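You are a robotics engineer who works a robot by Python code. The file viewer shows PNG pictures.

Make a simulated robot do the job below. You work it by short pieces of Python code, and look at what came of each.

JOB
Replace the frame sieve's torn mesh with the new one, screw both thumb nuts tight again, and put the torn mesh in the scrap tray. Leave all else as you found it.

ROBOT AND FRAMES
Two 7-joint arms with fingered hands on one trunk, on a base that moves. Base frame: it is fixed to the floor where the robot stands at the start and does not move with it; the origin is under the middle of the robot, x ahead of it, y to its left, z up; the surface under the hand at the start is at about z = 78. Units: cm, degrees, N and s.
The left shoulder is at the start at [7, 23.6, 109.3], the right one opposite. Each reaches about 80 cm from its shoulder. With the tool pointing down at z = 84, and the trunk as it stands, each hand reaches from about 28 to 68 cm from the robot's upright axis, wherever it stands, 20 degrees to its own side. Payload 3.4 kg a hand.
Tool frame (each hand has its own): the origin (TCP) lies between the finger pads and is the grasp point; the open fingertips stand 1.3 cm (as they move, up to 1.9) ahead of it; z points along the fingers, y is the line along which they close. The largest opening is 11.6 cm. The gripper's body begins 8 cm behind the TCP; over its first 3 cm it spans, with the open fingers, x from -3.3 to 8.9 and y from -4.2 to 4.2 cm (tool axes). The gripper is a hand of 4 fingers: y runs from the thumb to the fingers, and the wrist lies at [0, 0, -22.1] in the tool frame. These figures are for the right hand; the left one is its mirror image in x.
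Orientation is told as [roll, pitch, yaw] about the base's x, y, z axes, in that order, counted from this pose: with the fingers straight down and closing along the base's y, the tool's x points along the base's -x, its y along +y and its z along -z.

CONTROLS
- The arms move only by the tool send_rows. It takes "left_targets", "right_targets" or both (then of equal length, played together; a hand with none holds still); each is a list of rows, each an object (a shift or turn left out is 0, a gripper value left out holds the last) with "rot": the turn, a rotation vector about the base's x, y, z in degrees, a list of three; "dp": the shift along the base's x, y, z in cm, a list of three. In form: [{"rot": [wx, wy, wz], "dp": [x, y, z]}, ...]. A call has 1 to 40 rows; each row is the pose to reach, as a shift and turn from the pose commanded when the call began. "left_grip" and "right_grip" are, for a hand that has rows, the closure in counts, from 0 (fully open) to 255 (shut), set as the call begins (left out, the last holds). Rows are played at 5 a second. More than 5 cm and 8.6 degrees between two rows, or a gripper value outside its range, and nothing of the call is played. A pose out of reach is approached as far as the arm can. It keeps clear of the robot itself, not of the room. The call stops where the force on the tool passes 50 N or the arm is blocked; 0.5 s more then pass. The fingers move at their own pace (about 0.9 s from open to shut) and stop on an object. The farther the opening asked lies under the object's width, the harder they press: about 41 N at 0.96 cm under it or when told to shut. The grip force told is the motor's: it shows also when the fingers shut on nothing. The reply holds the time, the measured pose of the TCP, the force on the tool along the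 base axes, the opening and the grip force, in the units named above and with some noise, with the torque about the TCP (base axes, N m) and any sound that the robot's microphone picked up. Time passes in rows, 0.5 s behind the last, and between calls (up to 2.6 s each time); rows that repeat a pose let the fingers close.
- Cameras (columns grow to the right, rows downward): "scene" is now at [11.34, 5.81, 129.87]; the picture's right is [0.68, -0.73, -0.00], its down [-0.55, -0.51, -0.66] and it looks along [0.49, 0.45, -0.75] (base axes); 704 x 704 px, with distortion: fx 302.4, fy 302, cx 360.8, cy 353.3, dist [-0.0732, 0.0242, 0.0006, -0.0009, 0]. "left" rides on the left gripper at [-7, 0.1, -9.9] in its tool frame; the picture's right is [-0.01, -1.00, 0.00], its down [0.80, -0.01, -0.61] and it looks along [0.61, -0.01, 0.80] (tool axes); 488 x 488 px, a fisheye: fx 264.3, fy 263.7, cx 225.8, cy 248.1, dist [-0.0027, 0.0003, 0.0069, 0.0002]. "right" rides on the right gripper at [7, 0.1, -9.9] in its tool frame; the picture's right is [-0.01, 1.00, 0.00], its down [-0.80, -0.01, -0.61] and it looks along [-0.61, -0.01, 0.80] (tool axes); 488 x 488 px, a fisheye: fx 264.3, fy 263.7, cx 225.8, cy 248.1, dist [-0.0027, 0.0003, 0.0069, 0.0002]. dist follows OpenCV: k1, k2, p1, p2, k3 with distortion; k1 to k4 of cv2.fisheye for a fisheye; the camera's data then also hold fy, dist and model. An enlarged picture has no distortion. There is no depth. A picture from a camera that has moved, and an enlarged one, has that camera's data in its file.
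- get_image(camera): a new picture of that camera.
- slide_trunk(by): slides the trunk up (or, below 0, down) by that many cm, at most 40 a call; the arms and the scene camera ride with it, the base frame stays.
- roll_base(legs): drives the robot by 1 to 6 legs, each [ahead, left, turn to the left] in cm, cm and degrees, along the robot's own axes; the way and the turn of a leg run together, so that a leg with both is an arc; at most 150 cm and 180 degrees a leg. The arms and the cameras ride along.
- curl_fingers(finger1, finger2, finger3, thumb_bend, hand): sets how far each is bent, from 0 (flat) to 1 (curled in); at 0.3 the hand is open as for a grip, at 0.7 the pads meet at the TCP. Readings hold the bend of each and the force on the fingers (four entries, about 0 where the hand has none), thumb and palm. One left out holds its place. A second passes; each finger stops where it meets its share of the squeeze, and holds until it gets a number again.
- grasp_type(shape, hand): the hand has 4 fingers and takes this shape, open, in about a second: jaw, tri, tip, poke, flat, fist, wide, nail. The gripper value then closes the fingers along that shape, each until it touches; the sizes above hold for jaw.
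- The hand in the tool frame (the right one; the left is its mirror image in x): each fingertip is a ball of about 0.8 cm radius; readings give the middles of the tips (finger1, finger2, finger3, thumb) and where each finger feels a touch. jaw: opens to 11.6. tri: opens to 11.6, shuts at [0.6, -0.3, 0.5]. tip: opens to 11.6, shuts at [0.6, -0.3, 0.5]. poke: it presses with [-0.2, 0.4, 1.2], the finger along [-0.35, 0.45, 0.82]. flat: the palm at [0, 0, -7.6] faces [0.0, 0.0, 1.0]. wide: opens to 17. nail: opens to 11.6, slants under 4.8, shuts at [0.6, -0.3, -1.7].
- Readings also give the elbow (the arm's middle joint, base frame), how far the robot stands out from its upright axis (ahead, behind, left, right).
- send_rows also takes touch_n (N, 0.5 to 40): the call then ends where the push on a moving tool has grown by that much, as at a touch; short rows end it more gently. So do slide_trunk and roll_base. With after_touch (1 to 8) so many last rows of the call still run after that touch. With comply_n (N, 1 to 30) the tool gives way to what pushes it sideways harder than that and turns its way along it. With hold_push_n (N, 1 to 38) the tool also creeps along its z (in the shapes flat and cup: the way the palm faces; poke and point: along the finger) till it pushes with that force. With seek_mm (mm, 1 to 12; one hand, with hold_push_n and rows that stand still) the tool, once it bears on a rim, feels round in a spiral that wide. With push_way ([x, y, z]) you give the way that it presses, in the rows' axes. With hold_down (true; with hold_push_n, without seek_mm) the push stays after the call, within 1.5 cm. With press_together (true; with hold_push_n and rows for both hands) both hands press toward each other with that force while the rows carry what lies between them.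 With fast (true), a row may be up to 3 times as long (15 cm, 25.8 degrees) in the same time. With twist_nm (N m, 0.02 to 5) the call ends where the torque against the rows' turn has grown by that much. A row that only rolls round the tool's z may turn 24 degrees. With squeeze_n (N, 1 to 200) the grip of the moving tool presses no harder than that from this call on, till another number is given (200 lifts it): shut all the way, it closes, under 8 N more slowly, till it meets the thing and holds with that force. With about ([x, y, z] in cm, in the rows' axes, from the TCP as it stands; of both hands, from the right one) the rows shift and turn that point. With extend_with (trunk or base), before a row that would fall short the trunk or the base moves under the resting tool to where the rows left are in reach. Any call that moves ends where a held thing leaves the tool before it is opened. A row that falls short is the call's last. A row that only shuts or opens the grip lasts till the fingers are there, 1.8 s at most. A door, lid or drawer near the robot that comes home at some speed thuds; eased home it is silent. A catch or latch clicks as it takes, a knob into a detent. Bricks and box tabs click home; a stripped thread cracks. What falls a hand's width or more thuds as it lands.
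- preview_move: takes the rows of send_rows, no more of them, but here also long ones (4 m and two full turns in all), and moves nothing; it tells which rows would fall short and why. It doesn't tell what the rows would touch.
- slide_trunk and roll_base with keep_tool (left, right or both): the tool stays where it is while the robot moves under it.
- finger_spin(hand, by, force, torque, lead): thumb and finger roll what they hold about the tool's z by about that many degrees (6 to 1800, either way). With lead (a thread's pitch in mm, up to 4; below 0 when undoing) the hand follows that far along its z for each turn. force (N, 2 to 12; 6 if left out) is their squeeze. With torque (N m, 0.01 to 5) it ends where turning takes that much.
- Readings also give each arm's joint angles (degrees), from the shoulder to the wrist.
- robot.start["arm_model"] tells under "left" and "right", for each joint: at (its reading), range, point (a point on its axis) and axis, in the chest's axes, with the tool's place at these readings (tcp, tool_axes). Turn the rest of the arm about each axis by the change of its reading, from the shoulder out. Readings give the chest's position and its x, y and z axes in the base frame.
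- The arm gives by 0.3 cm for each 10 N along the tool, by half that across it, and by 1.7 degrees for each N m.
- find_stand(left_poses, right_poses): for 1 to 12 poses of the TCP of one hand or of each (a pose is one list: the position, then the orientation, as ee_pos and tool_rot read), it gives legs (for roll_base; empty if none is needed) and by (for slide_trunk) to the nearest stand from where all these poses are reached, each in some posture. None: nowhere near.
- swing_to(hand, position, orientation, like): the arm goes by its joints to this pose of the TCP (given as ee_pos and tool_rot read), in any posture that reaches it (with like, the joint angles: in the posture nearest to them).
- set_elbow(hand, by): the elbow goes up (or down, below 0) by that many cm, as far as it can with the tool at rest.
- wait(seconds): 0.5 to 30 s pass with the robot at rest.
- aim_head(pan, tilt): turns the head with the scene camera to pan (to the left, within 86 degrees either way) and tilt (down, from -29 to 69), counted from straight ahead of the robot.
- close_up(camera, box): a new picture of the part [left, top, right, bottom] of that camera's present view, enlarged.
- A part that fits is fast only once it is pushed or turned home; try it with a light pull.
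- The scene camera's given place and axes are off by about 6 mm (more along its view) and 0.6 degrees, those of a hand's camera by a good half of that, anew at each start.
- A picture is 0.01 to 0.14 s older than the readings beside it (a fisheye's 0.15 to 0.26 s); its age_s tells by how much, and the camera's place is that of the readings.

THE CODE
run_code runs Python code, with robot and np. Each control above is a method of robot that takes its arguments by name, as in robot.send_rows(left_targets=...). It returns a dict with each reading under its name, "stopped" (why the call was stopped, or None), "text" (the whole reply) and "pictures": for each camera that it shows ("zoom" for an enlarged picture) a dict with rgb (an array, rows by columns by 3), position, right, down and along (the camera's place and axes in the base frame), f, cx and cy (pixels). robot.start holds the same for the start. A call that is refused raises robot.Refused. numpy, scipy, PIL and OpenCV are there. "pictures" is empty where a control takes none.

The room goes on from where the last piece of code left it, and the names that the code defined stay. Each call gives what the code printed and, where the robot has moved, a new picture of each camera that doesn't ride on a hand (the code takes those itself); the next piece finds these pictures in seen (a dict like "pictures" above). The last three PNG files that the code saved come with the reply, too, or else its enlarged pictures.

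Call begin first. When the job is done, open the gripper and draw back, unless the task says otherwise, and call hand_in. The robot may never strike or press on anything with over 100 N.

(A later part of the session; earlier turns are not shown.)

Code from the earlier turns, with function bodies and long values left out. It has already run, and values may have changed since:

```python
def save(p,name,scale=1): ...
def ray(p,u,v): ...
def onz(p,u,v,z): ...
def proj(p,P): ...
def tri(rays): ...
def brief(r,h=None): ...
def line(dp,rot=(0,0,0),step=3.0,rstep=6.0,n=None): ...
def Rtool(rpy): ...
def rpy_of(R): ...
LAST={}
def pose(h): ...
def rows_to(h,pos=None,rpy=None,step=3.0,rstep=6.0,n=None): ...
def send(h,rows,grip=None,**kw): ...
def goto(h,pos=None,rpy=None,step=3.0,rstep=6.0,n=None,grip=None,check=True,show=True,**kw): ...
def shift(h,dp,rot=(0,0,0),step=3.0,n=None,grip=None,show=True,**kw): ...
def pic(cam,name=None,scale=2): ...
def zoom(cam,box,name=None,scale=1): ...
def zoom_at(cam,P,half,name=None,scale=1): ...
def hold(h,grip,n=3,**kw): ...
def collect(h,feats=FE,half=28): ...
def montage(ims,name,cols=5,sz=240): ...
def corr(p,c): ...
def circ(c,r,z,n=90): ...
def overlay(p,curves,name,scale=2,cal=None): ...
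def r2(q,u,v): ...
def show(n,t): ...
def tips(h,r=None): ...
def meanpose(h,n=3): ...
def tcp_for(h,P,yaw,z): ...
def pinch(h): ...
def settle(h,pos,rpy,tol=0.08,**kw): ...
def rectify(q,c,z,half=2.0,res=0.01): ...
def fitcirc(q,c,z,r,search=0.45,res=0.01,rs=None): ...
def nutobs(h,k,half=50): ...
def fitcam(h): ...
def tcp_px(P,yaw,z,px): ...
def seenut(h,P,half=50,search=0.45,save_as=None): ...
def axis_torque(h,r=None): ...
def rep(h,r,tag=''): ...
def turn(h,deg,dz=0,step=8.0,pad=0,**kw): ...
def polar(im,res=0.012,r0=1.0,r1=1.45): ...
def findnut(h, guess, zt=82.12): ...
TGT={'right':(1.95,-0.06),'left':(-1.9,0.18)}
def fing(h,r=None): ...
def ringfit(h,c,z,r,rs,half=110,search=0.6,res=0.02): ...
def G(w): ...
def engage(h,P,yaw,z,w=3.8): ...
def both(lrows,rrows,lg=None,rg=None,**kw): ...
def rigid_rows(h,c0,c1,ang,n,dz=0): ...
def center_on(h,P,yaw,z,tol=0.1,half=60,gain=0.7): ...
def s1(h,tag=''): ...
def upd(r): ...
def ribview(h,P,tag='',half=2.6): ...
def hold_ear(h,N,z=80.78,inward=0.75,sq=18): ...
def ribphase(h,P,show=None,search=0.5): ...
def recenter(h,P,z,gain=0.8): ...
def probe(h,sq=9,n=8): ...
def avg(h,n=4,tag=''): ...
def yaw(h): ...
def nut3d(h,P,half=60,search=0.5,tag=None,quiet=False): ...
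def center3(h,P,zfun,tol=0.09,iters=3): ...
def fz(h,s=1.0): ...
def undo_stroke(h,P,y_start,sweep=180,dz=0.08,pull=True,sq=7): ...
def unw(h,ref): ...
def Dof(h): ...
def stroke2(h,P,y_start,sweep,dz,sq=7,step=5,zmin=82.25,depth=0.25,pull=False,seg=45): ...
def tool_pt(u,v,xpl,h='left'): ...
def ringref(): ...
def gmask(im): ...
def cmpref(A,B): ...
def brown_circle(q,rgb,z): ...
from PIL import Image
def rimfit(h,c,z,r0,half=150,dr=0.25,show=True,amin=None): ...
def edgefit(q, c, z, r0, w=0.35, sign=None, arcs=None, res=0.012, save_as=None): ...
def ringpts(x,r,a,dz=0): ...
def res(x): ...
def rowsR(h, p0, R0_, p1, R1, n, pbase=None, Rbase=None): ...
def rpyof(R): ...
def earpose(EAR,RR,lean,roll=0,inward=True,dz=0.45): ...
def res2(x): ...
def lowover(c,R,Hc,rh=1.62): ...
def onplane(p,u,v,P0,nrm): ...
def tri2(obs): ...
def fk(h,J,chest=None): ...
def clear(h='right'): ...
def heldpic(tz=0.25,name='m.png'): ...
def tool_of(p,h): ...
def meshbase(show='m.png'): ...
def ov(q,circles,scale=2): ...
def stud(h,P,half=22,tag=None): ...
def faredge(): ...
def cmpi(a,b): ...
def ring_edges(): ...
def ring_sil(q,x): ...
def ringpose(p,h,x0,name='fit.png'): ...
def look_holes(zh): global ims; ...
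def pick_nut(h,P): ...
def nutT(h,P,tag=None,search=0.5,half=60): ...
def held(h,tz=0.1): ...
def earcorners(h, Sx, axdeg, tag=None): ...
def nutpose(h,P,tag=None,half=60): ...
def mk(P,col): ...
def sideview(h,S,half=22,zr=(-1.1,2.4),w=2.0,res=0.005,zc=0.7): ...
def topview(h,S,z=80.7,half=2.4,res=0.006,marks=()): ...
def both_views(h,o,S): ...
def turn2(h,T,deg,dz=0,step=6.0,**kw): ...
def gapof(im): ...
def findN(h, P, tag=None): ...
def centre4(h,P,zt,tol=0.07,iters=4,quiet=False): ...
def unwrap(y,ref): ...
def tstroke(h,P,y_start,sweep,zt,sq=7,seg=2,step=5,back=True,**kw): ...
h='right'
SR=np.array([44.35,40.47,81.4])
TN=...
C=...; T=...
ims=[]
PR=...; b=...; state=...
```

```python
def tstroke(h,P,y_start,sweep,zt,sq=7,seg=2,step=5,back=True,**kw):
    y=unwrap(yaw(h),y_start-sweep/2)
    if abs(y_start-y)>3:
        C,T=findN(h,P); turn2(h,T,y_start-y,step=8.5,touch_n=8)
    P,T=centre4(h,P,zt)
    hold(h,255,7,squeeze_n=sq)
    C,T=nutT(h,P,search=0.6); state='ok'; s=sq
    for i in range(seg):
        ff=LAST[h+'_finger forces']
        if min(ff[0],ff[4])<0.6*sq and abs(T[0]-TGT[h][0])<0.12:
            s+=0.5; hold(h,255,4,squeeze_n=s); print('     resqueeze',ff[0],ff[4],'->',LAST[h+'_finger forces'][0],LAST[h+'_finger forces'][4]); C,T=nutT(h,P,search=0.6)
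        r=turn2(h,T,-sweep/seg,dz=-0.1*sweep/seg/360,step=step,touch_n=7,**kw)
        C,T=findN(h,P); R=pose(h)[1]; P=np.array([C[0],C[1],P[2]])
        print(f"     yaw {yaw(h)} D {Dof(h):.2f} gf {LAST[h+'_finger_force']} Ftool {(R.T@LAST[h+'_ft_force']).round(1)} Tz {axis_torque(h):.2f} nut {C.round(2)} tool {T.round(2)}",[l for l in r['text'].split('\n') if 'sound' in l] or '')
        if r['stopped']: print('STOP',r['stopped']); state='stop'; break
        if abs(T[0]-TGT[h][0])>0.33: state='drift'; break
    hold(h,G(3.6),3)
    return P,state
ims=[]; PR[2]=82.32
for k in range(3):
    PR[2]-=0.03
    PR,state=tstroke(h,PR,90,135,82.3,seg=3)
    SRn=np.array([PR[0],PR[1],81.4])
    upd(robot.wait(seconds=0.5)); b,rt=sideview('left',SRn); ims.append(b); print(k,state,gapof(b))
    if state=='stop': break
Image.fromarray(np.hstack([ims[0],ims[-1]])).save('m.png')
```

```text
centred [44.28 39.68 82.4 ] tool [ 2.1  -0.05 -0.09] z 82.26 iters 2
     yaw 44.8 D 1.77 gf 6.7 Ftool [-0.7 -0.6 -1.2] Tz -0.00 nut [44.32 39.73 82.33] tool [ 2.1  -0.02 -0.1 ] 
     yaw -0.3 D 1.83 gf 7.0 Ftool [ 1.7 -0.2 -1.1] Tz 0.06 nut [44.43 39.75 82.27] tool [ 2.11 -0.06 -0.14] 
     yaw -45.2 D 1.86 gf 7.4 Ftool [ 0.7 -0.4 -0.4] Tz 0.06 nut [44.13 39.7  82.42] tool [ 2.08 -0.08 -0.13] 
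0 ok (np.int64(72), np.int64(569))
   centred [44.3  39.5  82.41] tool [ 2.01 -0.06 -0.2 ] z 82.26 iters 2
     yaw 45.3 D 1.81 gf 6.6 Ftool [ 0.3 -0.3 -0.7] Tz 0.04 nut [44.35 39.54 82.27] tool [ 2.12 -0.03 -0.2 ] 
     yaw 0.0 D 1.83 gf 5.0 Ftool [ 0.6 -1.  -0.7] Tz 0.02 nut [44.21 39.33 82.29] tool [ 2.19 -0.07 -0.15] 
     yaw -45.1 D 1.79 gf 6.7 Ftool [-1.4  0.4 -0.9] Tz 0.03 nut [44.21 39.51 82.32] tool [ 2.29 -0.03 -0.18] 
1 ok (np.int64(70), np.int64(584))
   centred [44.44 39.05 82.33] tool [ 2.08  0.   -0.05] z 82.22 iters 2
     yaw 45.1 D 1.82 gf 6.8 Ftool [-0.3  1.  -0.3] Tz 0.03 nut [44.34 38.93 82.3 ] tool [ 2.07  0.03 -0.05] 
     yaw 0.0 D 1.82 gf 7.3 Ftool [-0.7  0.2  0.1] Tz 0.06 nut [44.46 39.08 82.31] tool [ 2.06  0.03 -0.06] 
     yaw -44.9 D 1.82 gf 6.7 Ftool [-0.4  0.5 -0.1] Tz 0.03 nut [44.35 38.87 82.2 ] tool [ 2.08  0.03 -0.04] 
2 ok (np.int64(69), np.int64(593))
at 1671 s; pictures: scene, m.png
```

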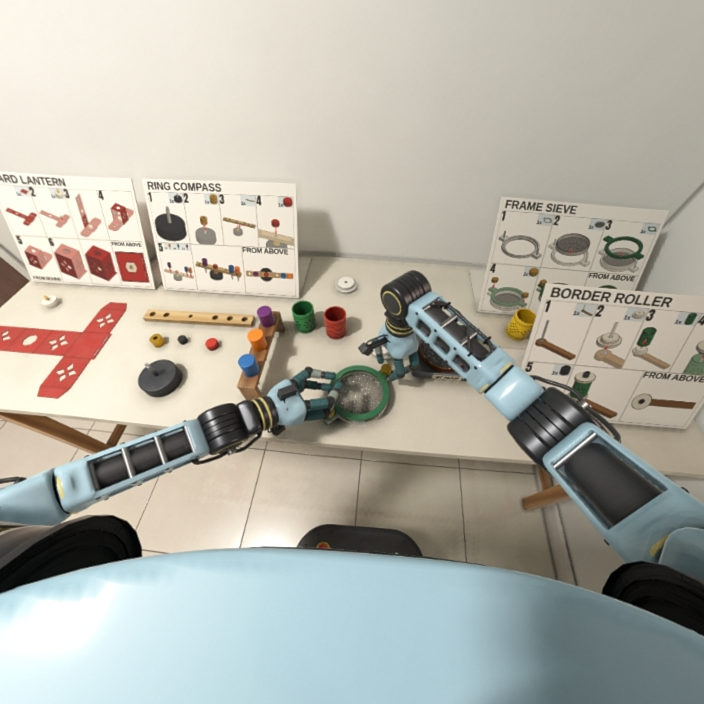

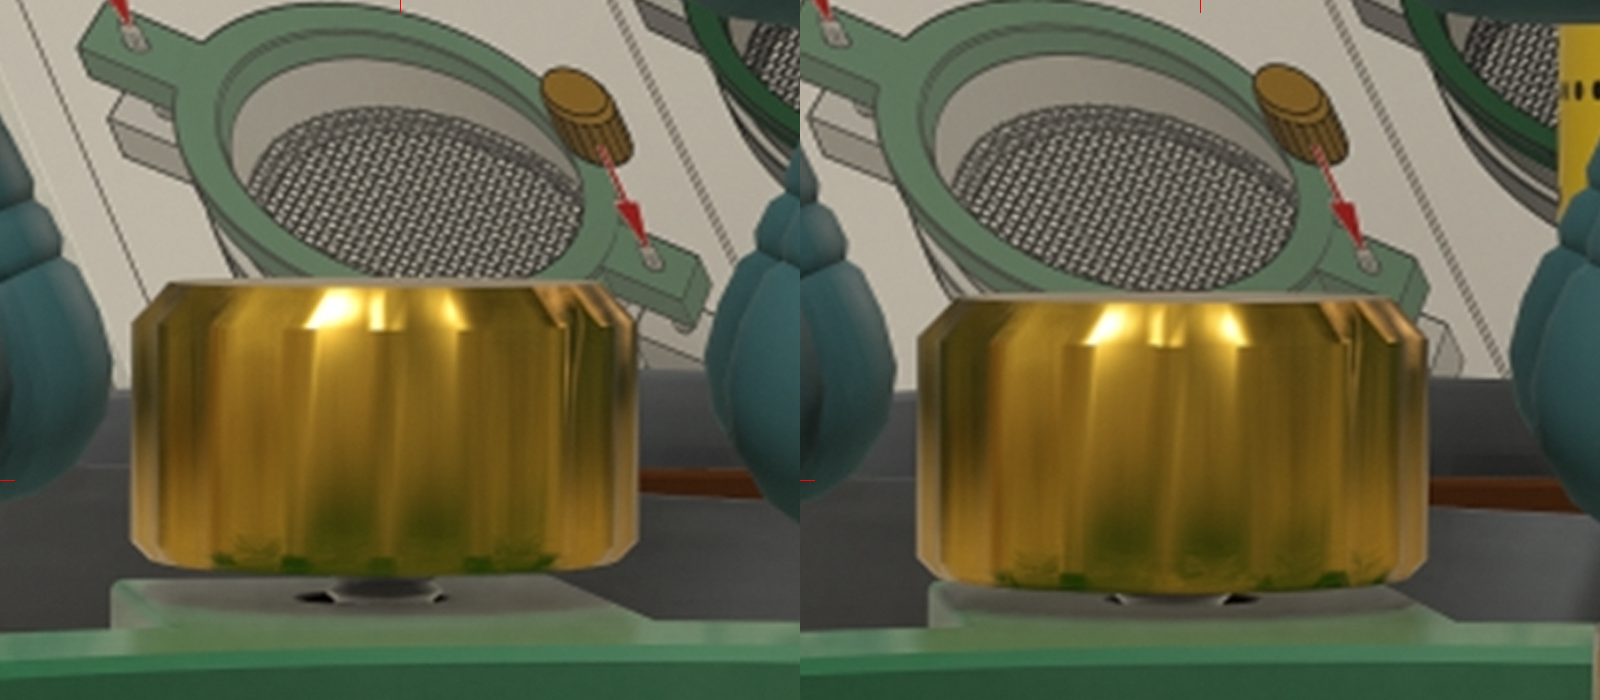

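```python
shift('right',[0,0,2],step=0.7,touch_n=5,show=False)
turn2('right',TGT['right'],105,step=8.5,touch_n=8)
shift('left',[0,0,9],step=1.5,touch_n=6,show=False)
goto('left',[28.5,54,95],[0,0,140],step=1.5,rstep=4,touch_n=8)
shift('left',[0,0,0],rot=[0,0,-80],n=10,touch_n=8,grip=G(3.6))
upd(robot.wait(seconds=0.6)); print(LAST['left_elbow'],LAST['right_elbow'])
p=pic('left'); 
x,R=ringpose(p,'left',np.array([37.1,43.1,80.7,0,0,np.radians(150)]),name='fit.png')
```

```text
stopped=None t=1683.8
left: pos=[28.41, 53.82, 95.15] rot=[0.1, 0.4, 140.0] F=[0.8, 0.2, 0.1] T=[0.0, -0.02, 0.02] w=1.08 gf=0.1 ff=[0.0, 0.1, 0.0, 0.1, 0.1, 0.1] J=[46.7, 43.5, -53.5, 126.6, -113.2, 109.4, 108.9]
stopped=None t=1686.3
left: pos=[28.47, 53.76, 94.88] rot=[0.2, 0.7, 60.0] F=[-0.2, -0.9, 0.3] T=[0.0, -0.01, -0.01] w=3.59 gf=0.0 ff=[0.0, 0.0, 0.1, 0.0, 0.0, 0.0] J=[58.9, 48.1, -65.8, 126.1, -106.2, 101.6, 31.9]
[11.97, 78.84, 112.04] [29.17, 14.63, 107.62]
ring [37.69 43.97 80.9 ] rpy [ -0.9   1.2 147.7] normal [-0.027 -0.002  1.   ] n 134 err 0.2
at 1687 s; pictures: scene, fit.png
```

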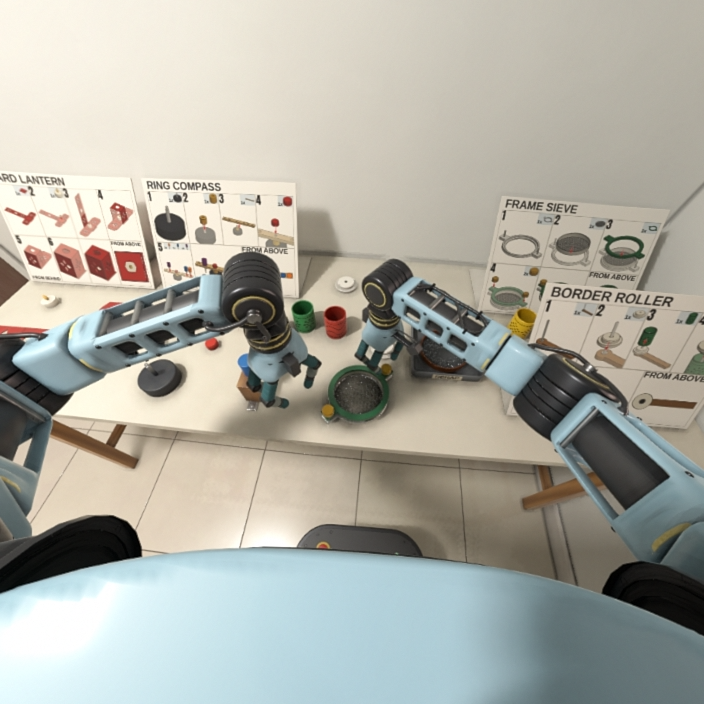

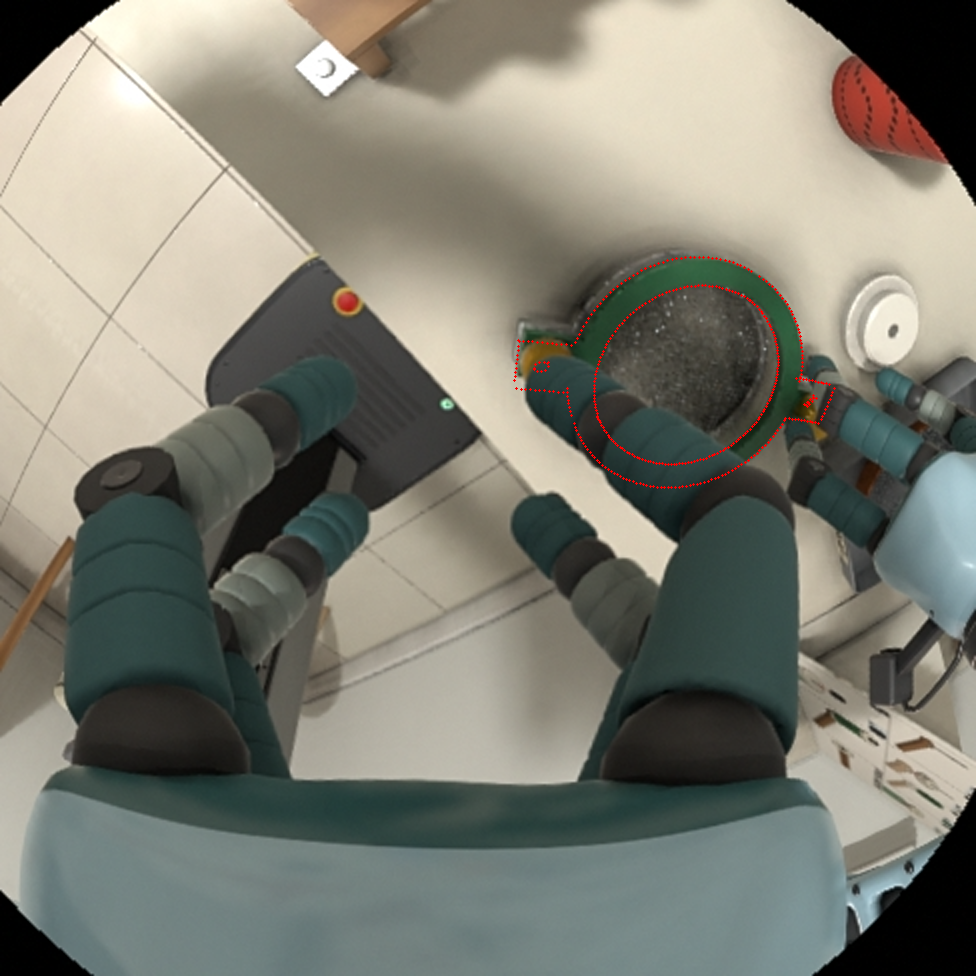

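```python
PL=np.array([30.5,48.1,82.22])
goto('left',tcp_for('left',PL,60,88),[0,0,60],step=1.5,touch_n=5)
goto('left',tcp_for('left',PL,60,84.6),[0,0,60],step=1.0,touch_n=4)
upd(robot.wait(seconds=0.6)); ims=[]
CL,TL=findN('left',PL,tag='L'); PR[2]=82.2; CR,TR=findN('right',PR,tag='R'); print(CL.round(2),TL.round(2),CR.round(2),TR.round(2),np.linalg.norm((CL-CR)[:2]),np.degrees(np.arctan2(CL[1]-CR[1],CL[0]-CR[0])))
montage(ims,'m.png',2,500); pic('left','l.png')
```

```text
stopped=None t=1691.5
left: pos=[29.54, 46.53, 88.19] rot=[-0.2, -0.4, 59.7] F=[-0.4, -0.1, 0.5] T=[0.0, -0.06, 0.02] w=3.59 gf=0.1 ff=[0.0, 0.0, 0.1, 0.1, 0.0, 0.0] J=[55.2, 33.1, -75.6, 116.5, -118.8, 97.5, 37.3]
stopped=None t=1693.5
left: pos=[29.73, 46.55, 84.61] rot=[0.1, 0.4, 59.7] F=[-0.4, -0.5, -0.4] T=[-0.02, 0.01, 0.01] w=3.59 gf=0.0 ff=[0.1, 0.0, 0.0, 0.1, 0.0, 0.0] J=[52.3, 33.0, -78.2, 112.9, -122.3, 92.6, 35.3]
[31.1  48.73 82.12] [-2.68 -0.12  2.33] [44.55 38.91 82.26] [ 2.03 -0.07  2.04] 16.660649988909604 143.87626816350397
at 1694 s; pictures: scene, m.png, l.png
```

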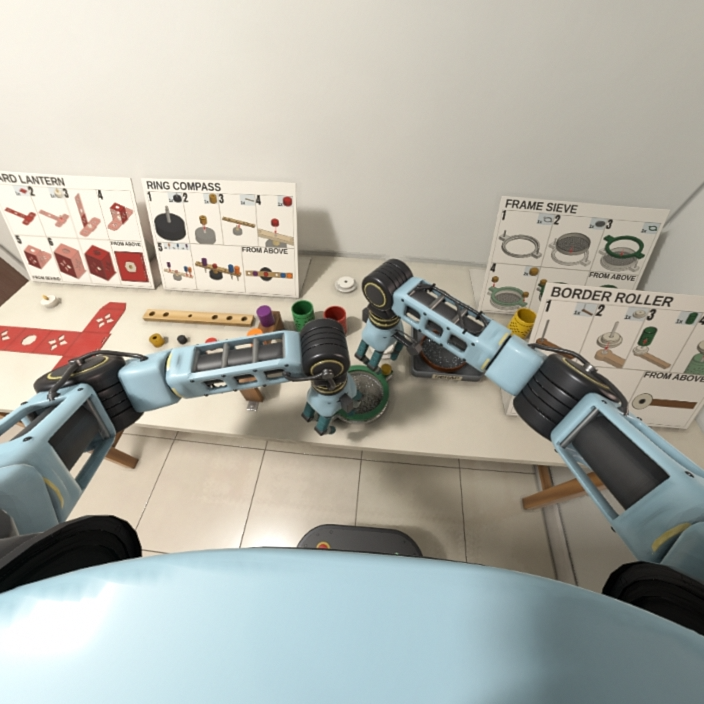

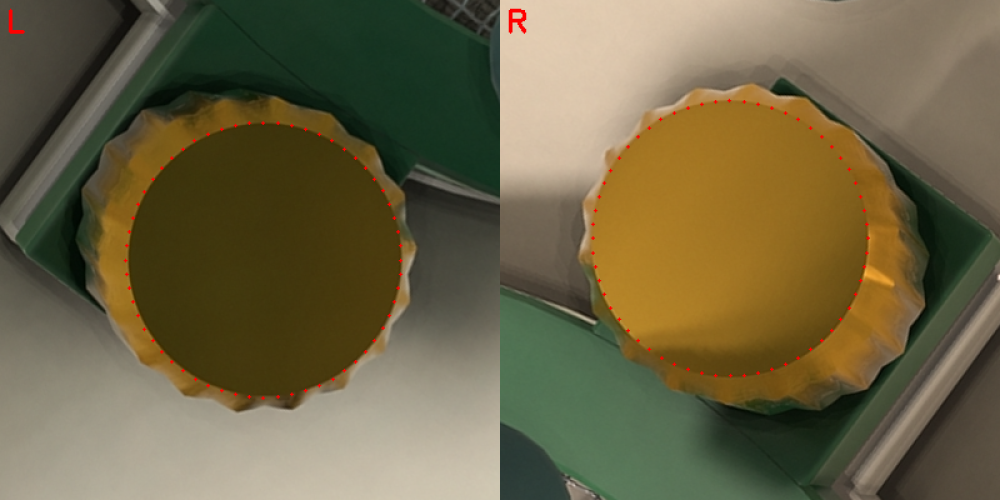

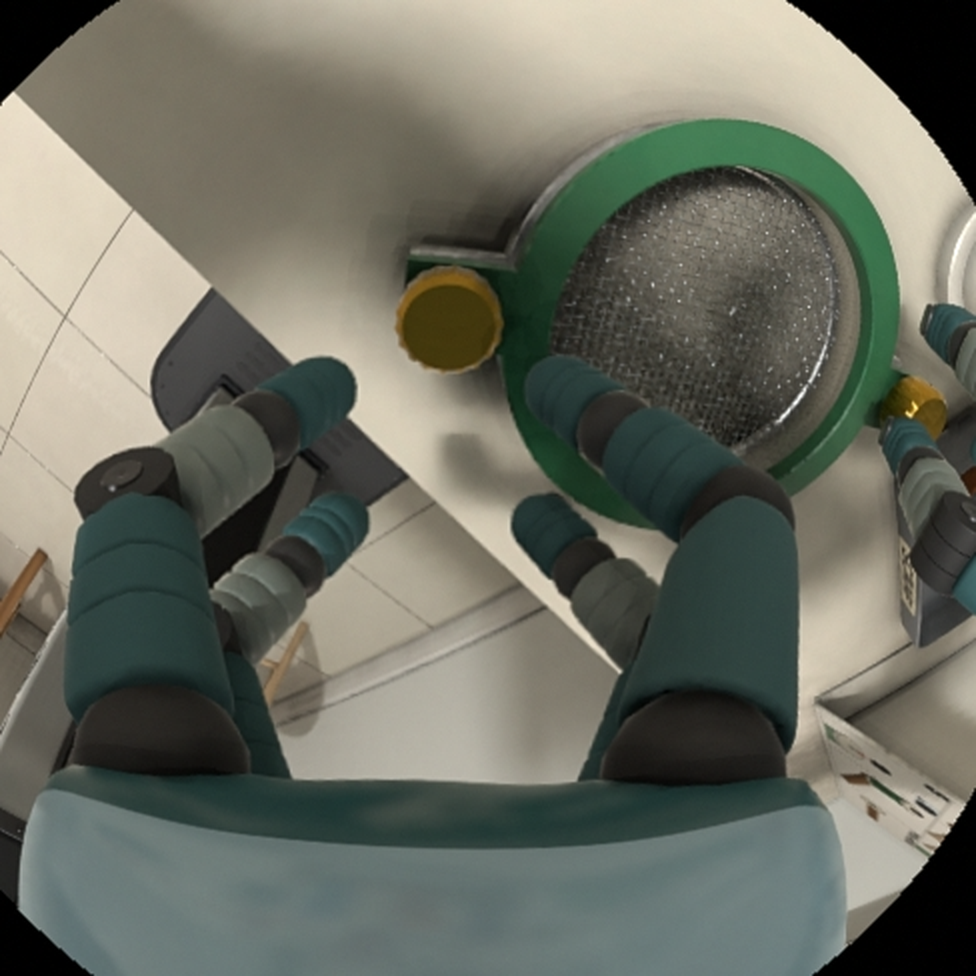

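```python
PL=np.array([CL[0],CL[1],82.2]); PR=np.array([CR[0],CR[1],82.22])
PL,TL=centre4('left',PL,84.0); PL,TL=centre4('left',PL,82.3)
PR,TR=centre4('right',PR,82.3)
PL,TL=centre4('left',PL,82.3)
z0=[dict(dp=[0,0,0],rot=[0,0,0])]*7
both(z0,z0,255,255,squeeze_n=7); fing('left'); fing('right')
def two(tag=''):
    global PL,PR
    CL,TL=findN('left',PL); CR,TR=findN('right',PR); PL=np.array([CL[0],CL[1],PL[2]]); PR=np.array([CR[0],CR[1],PR[2]])
    c=(CL+CR)/2; ax=np.degrees(np.arctan2(CL[1]-CR[1],CL[0]-CR[0]))
    print(tag,'L',CL.round(2),TL.round(2),'F',(pose('left')[1].T@LAST['left_ft_force']).round(1),'gf',LAST['left_finger_force'],'| R',CR.round(2),TR.round(2),'F',(pose('right')[1].T@LAST['right_ft_force']).round(1),'gf',LAST['right_finger_force'],'| c',c[:2].round(2),'ax %.1f'%ax)
    return c,ax,TL,TR
c,ax,TL,TR=two()
c1=np.array([36.24,47.8]); 
print(robot.preview_move(left_targets=rigid_rows('left',c,c1,109.8-ax,8),right_targets=rigid_rows('right',c,c1,109.8-ax,8))['text'])
```

```text
centred [31.11 48.71 82.26] tool [-1.94  0.07  1.78] z 83.98 iters 2
   centred [31.07 48.67 82.17] tool [-1.84  0.08  0.14] z 82.32 iters 2
   centred [44.45 38.88 82.26] tool [ 2.05 -0.09  0.11] z 82.33 iters 2
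   centred [31.07 48.67 82.17] tool [-1.83  0.08  0.14] z 82.32 iters 0
None tip w 1.57 gf 7.4 bend [0.63, 0.71, 0.71, 0.62] [[-1.88, 1.89, 0.4], [1.9, 0.57, 0.42], [1.88, -0.62, 0.42], [-2.0, -1.81, 0.42]] [6.2, 0.1, 0.1, 0.1, 5.8, 0.0]
None tip w 1.48 gf 6.7 bend [0.63, 0.72, 0.71, 0.62] [[1.93, 1.86, 0.38], [-1.86, 0.54, 0.45], [-1.91, -0.72, 0.32], [1.93, -1.9, 0.42]] [5.4, 0.0, 0.1, 0.0, 6.4, 0.0]
 L [31.02 48.67 82.18] [-1.8   0.11  0.1 ] F [0.7 1.  0.1] gf 7.4 | R [44.42 38.9  82.25] [ 2.06 -0.04  0.09] F [ 0.2 -1.3  0.7] gf 6.7 | c [37.72 43.79] ax 143.9
every row is in reach
left fingertips at the last pose, as now bent (base frame): [[32.7, 57.4, 81.9], [29.9, 54.5, 82.0], [30.4, 53.5, 82.0], [34.4, 54.0, 81.9]]
right fingertips at the last pose, as now bent (base frame): [[38.3, 41.7, 81.9], [42.3, 42.1, 81.9], [42.8, 41.1, 81.9], [39.9, 38.3, 82.0]]
at 1708 s; pictures: scene, 3209_zoom.png, 3211_zoom.png, 3213_zoom.png
```

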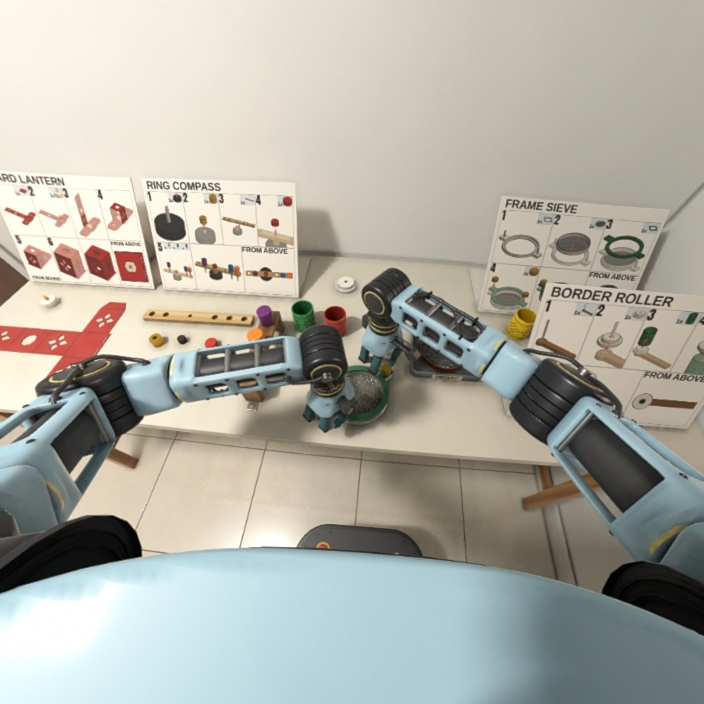

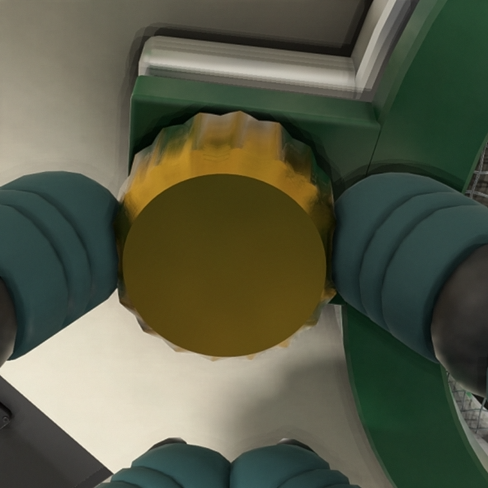

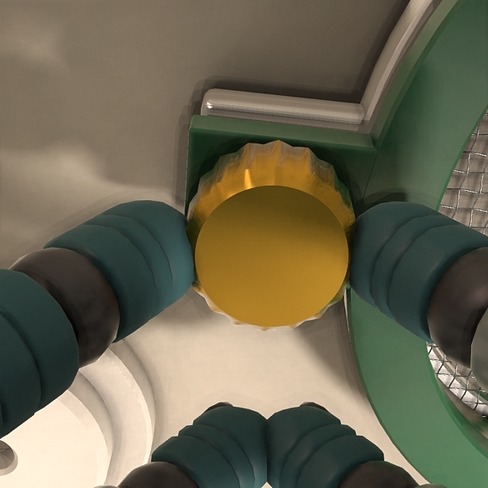

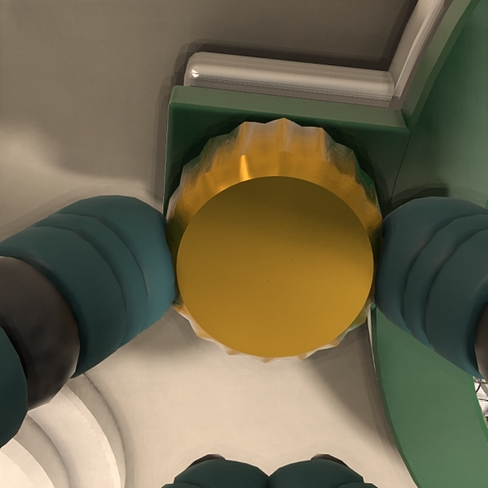

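```python
c1=np.array([36.24,47.8,c[2]])
for k in range(4):
    f=1/(4-k); ct=c+(c1-c)*f; a=(109.8-ax)*f
    r=both(rigid_rows('left',c,ct,a,8),rigid_rows('right',c,ct,a,8),touch_n=7)
    upd(robot.wait(seconds=0.5))
    PL[:2]=held('left')[:2]; PR[:2]=held('right')[:2]
    c,ax,TL,TR=two(str(k))
    if r['stopped'] or abs(TL[0]-TGT['left'][0])>0.3 or abs(TR[0]-TGT['right'][0])>0.3: print('pause',r['stopped']); break
pic('scene','s.png')
```

```text
0 L [31.53 50.52 82.16] [-1.76  0.09  0.12] F [-0.2 -0.1 -0.5] gf 7.1 | R [43.21 38.82 82.27] [ 2.05 -0.03  0.06] F [-0.6 -0.6 -0.3] gf 7.7 | c [37.37 44.67] ax 134.9
1 L [31.85 52.37 82.14] [-1.69  0.04  0.18] F [-0.5 -0.2 -0.3] gf 3.3 | R [42.06 39.02 82.26] [ 2.03 -0.04  0.02] F [-1.2  0.7 -0.7] gf 7.5 | c [36.95 45.69] ax 127.4
2 L [32.49 54.01 82.29] [-1.56  0.09  0.11] F [ 0.6 -0.7 -0.7] gf 3.5 | R [40.59 39.37 82.29] [ 2.04 -0.04  0.07] F [-0.4 -0.1  0.2] gf 7.0 | c [36.54 46.69] ax 118.9
pause None
at 1716 s; pictures: scene, s.png
```

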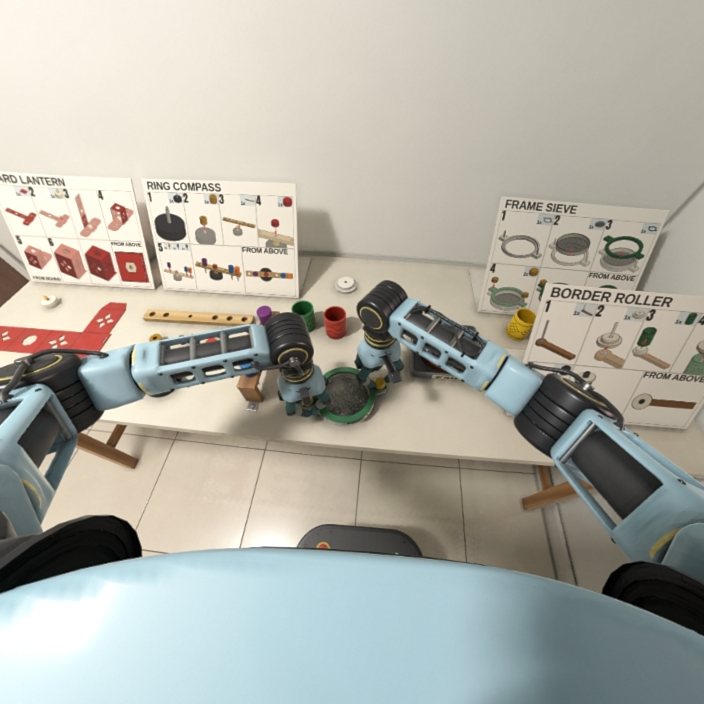

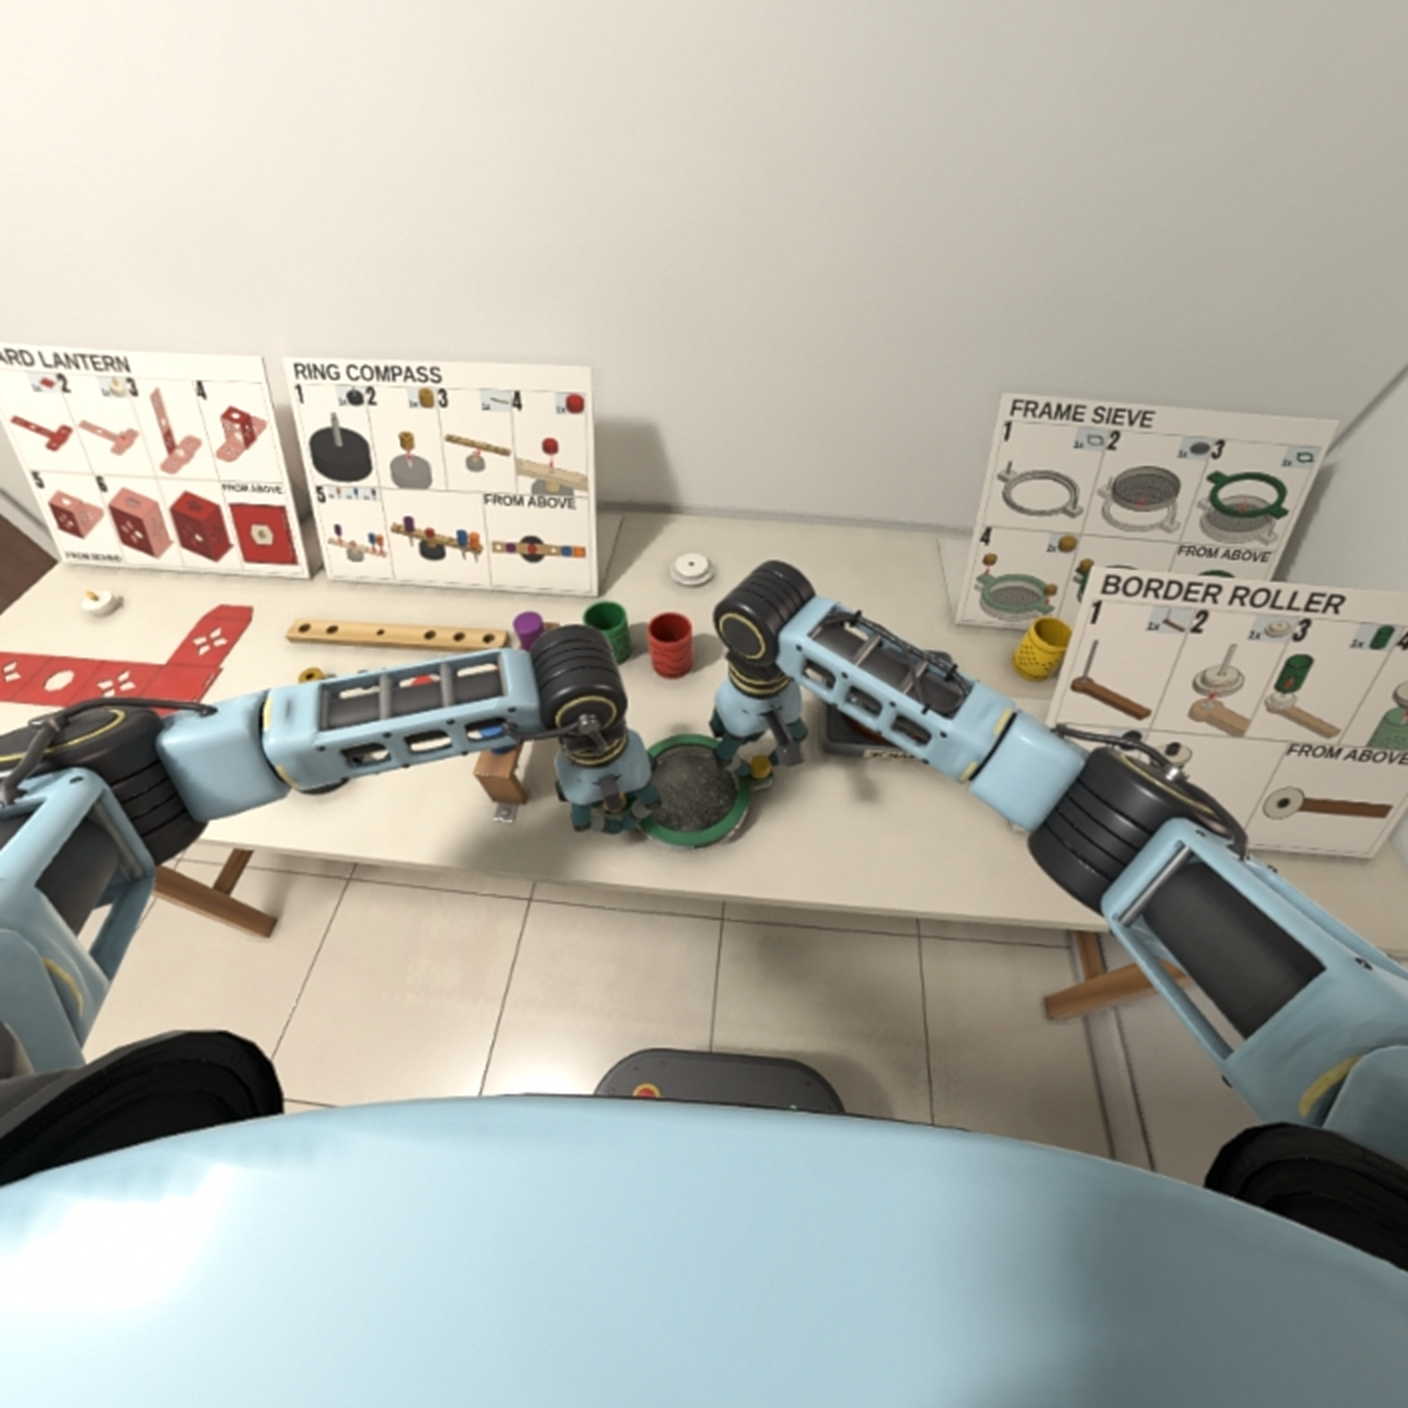

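```python
hold('left',G(3.6),3)
for k in range(2):
    PL[2]=82.2-0.03*k
    PL,state=tstroke('left',PL,75,135,82.25,seg=3,twist_nm=0.12)
    CR,TR=findN('right',PR); print(k,state,'R',CR.round(2),TR.round(2),LAST['right_finger_force'])
    if state=='stop' or abs(TR[0]-2.03)>0.3: break
pic('right','r.png'); pic('left','l.png')
```

```text
centred [32.33 54.04 82.15] tool [-1.89  0.03  0.03] z 82.28 iters 1
     yaw 29.9 D 1.80 gf 6.4 Ftool [-0.4 -0.9  0.2] Tz 0.09 nut [32.34 53.92 82.14] tool [-1.89  0.09 -0.01] 
     yaw -15.0 D 1.78 gf 7.4 Ftool [-0.7 -0.2  0.3] Tz 0.01 nut [32.46 53.92 82.28] tool [-1.87  0.04 -0.01] 
     yaw -59.9 D 1.78 gf 6.8 Ftool [-0.9 -0.2  0.3] Tz 0.03 nut [32.37 53.92 82.15] tool [-1.87  0.03  0.01] 
0 ok R [40.62 39.61 82.16] [ 2.03 -0.05  0.1 ] 7.1
   centred [32.29 53.96 82.16] tool [-1.88  0.11  0.09] z 82.26 iters 2
     yaw 30.0 D 1.60 gf 7.1 Ftool [ 0.1  1.9 -0.2] Tz 0.05 nut [32.29 53.95 82.01] tool [-1.94  0.08 -0.01] 
     resqueeze 5.1 3.7 -> 5.0 3.7
     yaw -15.3 D 1.52 gf 7.5 Ftool [-1.4  0.4  0.5] Tz 0.07 nut [32.22 53.91 82.29] tool [-1.95  0.03 -0.  ] 
     yaw -60.3 D 1.56 gf 6.8 Ftool [-1.3 -1.6 -1. ] Tz 0.04 nut [32.22 53.79 82.04] tool [-1.97 -0.    0.01] 
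1 ok R [40.56 39.52 82.31] [ 1.99 -0.08  0.69] 6.7
at 1750 s; pictures: scene, r.png, l.png
```

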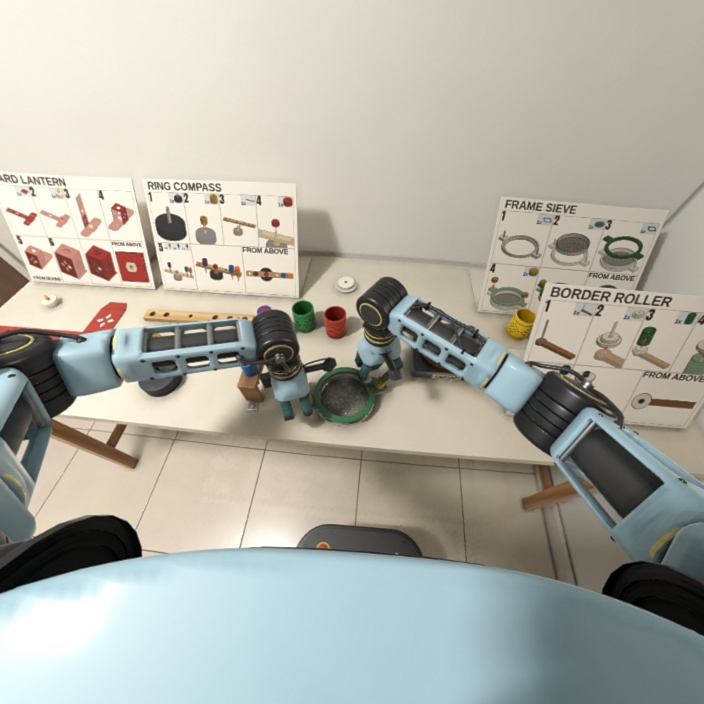

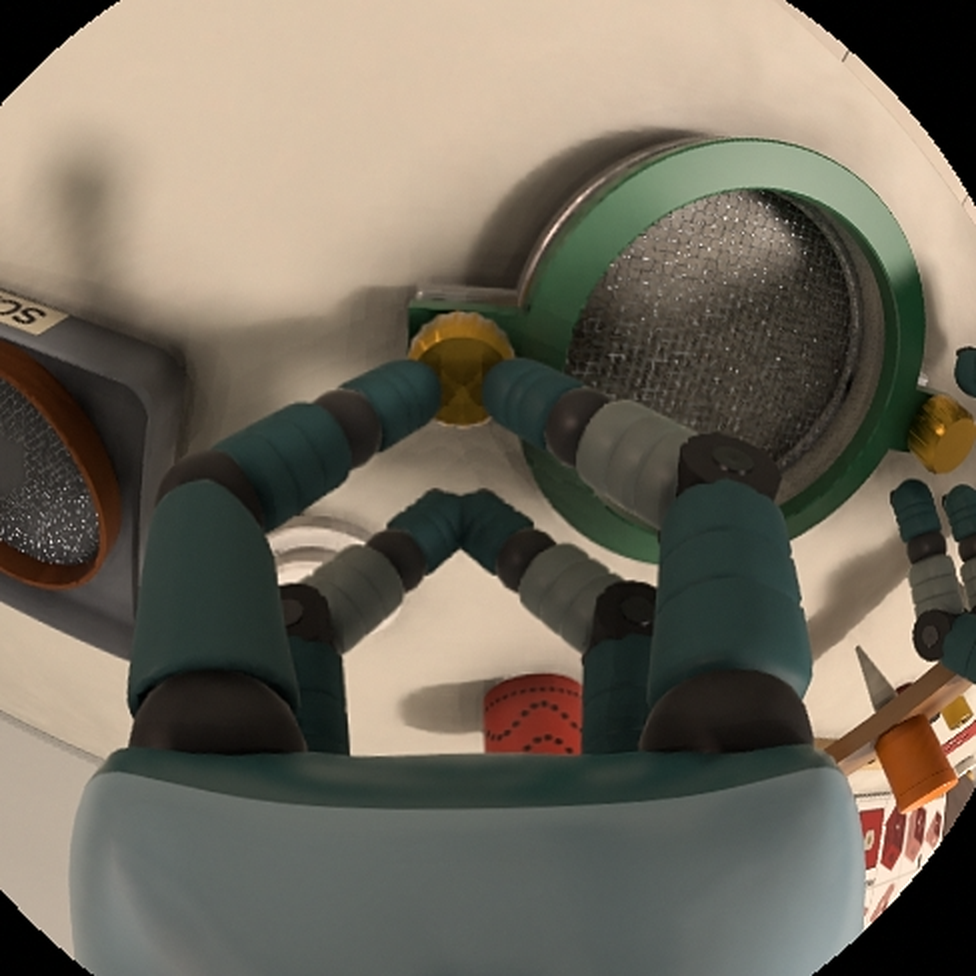

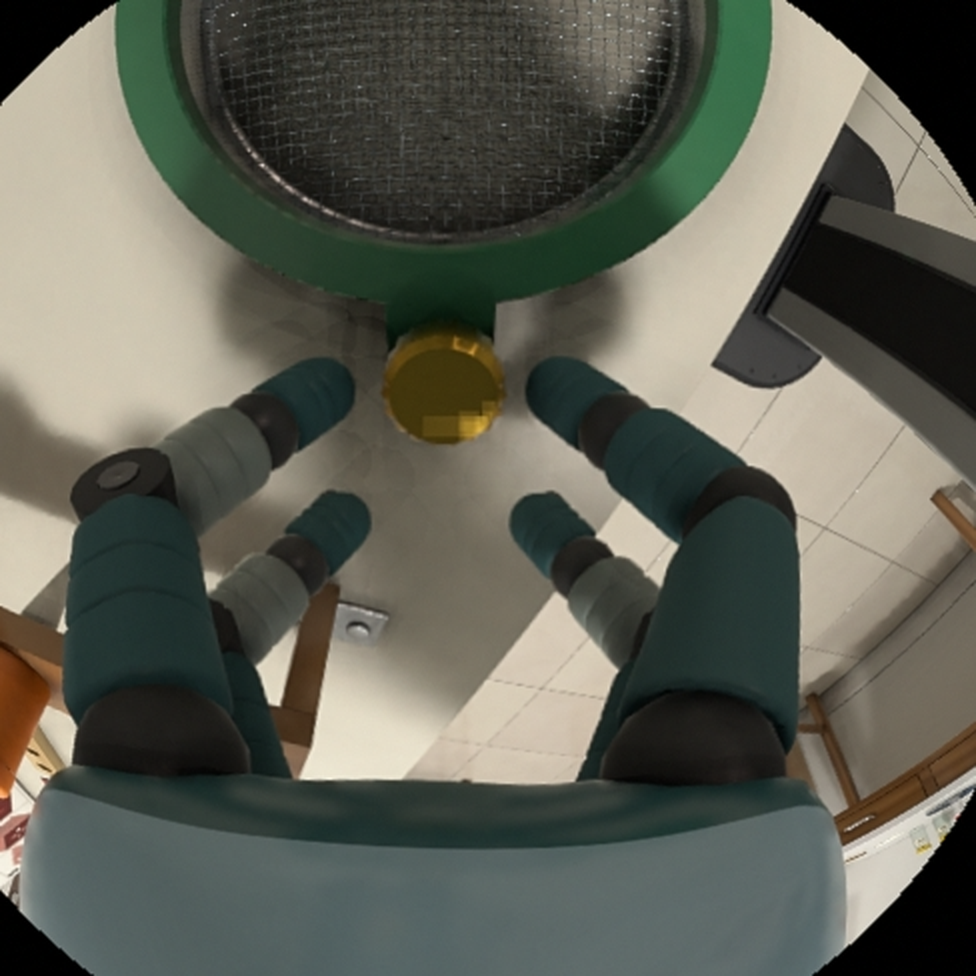

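```python
brief(LAST,'right'); fing('right'); print(LAST['chest position'])
hold('right',G(3.6),4); brief(LAST,'right')
upd(robot.wait(seconds=0.5)); ims=[]
CR,TR=findN('right',PR,tag='R'); CL,TL=findN('left',PL,tag='L'); print(CR.round(2),TR.round(2),CL.round(2),TL.round(2)); montage(ims,'m.png',2,500)
```

```text
stopped=None t=1750.4
right: pos=[42.25, 40.62, 82.89] rot=[-0.4, 0.3, 34.5] F=[0.0, -0.3, 13.9] T=[-0.18, 0.22, 0.02] w=1.16 gf=6.7 ff=[9.7, 0.1, 0.1, 0.0, 11.0, 0.0] J=[52.6, 7.9, -67.2, 73.1, 49.8, -93.1, -57.8]
None tip w 1.16 gf 6.7 bend [0.68, 0.72, 0.71, 0.64] [[1.98, 1.24, 0.16], [-1.92, 0.26, 0.31], [-1.93, -0.45, 0.42], [1.81, -1.3, 0.24]] [9.7, 0.1, 0.1, 0.0, 11.0, 0.0]
[-5.24, 33.08, 121.38]
stopped=None t=1752.9
right: pos=[42.26, 40.78, 83.15] rot=[-0.4, 0.8, 34.4] F=[-0.5, -0.5, -0.1] T=[-0.02, 0.03, -0.01] w=3.54 gf=0.1 ff=[0.1, 0.0, 0.1, 0.0, 0.0, 0.0] J=[52.8, 7.8, -67.1, 73.0, 50.0, -93.6, -57.9]
[40.68 39.42 82.31] [ 1.99 -0.03  0.77] [32.29 53.77 82.1 ] [-2.   -0.1  -0.05]
at 1753 s; pictures: scene, m.png
```

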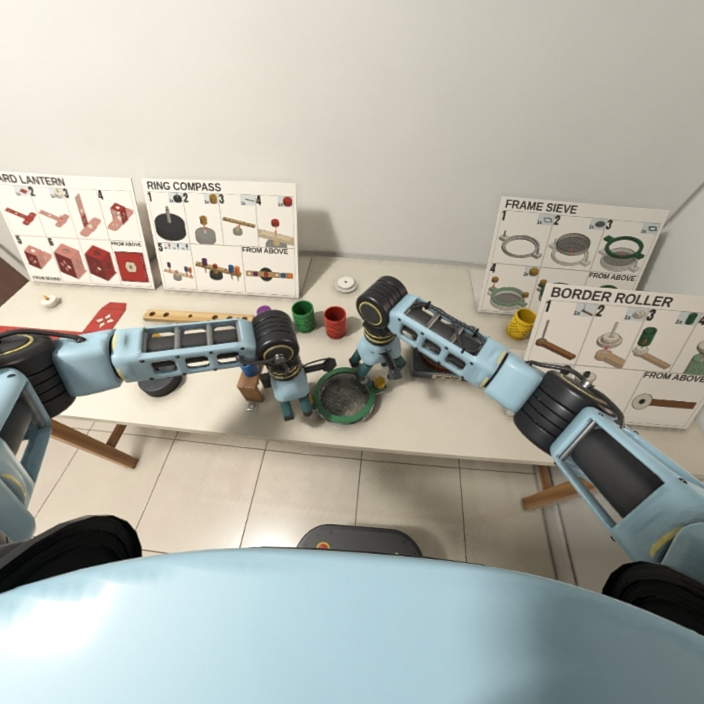

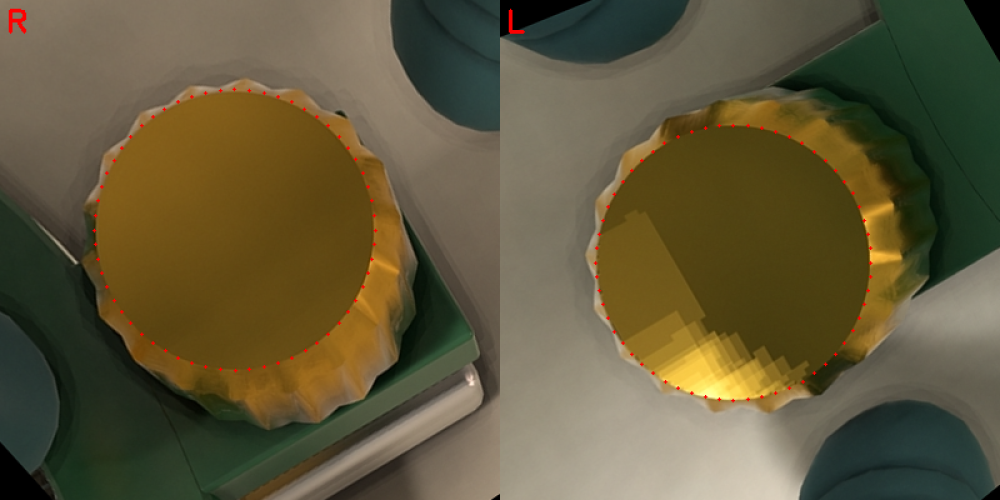

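```python
PR=np.array([CR[0],CR[1],82.22]); PL=np.array([CL[0],CL[1],82.14])
r=turn2('right',TR,-59.7-yaw('right'),step=6,touch_n=4); brief(r,'right')
PR,TR=centre4('right',PR,82.6); PR,TR=centre4('right',PR,81.85); PL,TL=centre4('left',PL,81.8)
brief(LAST,'right'); brief(LAST,'left')
zoom('scene',[250,270,450,470],'z.png'); pic('right','r.png')
```

```text
stopped=None t=1757.2
right: pos=[41.64, 37.78, 82.43] rot=[-0.3, 0.3, -59.7] F=[0.4, 0.2, 0.7] T=[-0.01, -0.01, 0.01] w=3.54 gf=0.0 ff=[0.0, 0.0, 0.1, 0.0, 0.0, 0.1] J=[38.6, 7.6, -50.1, 80.9, 34.0, -101.3, 27.9]
   centred [40.68 39.62 82.14] tool [ 2.04 -0.03  0.25] z 82.56 iters 3
   centred [40.57 39.62 82.23] tool [ 2.   -0.07 -0.43] z 81.96 iters 2
   centred [32.25 53.81 82.16] tool [-1.87  0.05 -0.21] z 81.89 iters 1
stopped=None t=1765.7
right: pos=[41.68, 38.03, 81.96] rot=[-0.4, 0.3, -59.8] F=[-1.0, 1.0, -0.9] T=[0.01, 0.0, -0.03] w=3.54 gf=0.0 ff=[0.0, 0.1, 0.0, 0.0, 0.0, 0.1] J=[38.6, 7.1, -50.3, 79.5, 33.6, -100.3, 27.7]
stopped=None t=1765.7
left: pos=[31.34, 55.38, 81.89] rot=[-0.3, 0.1, -60.0] F=[-0.8, 0.1, -1.5] T=[0.02, 0.02, 0.01] w=3.62 gf=0.0 ff=[0.1, 0.0, 0.0, 0.0, 0.0, 0.0] J=[63.9, 46.5, -91.8, 109.9, -114.3, 77.1, -93.8]
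at 1766 s; pictures: scene, z.png, r.png
```

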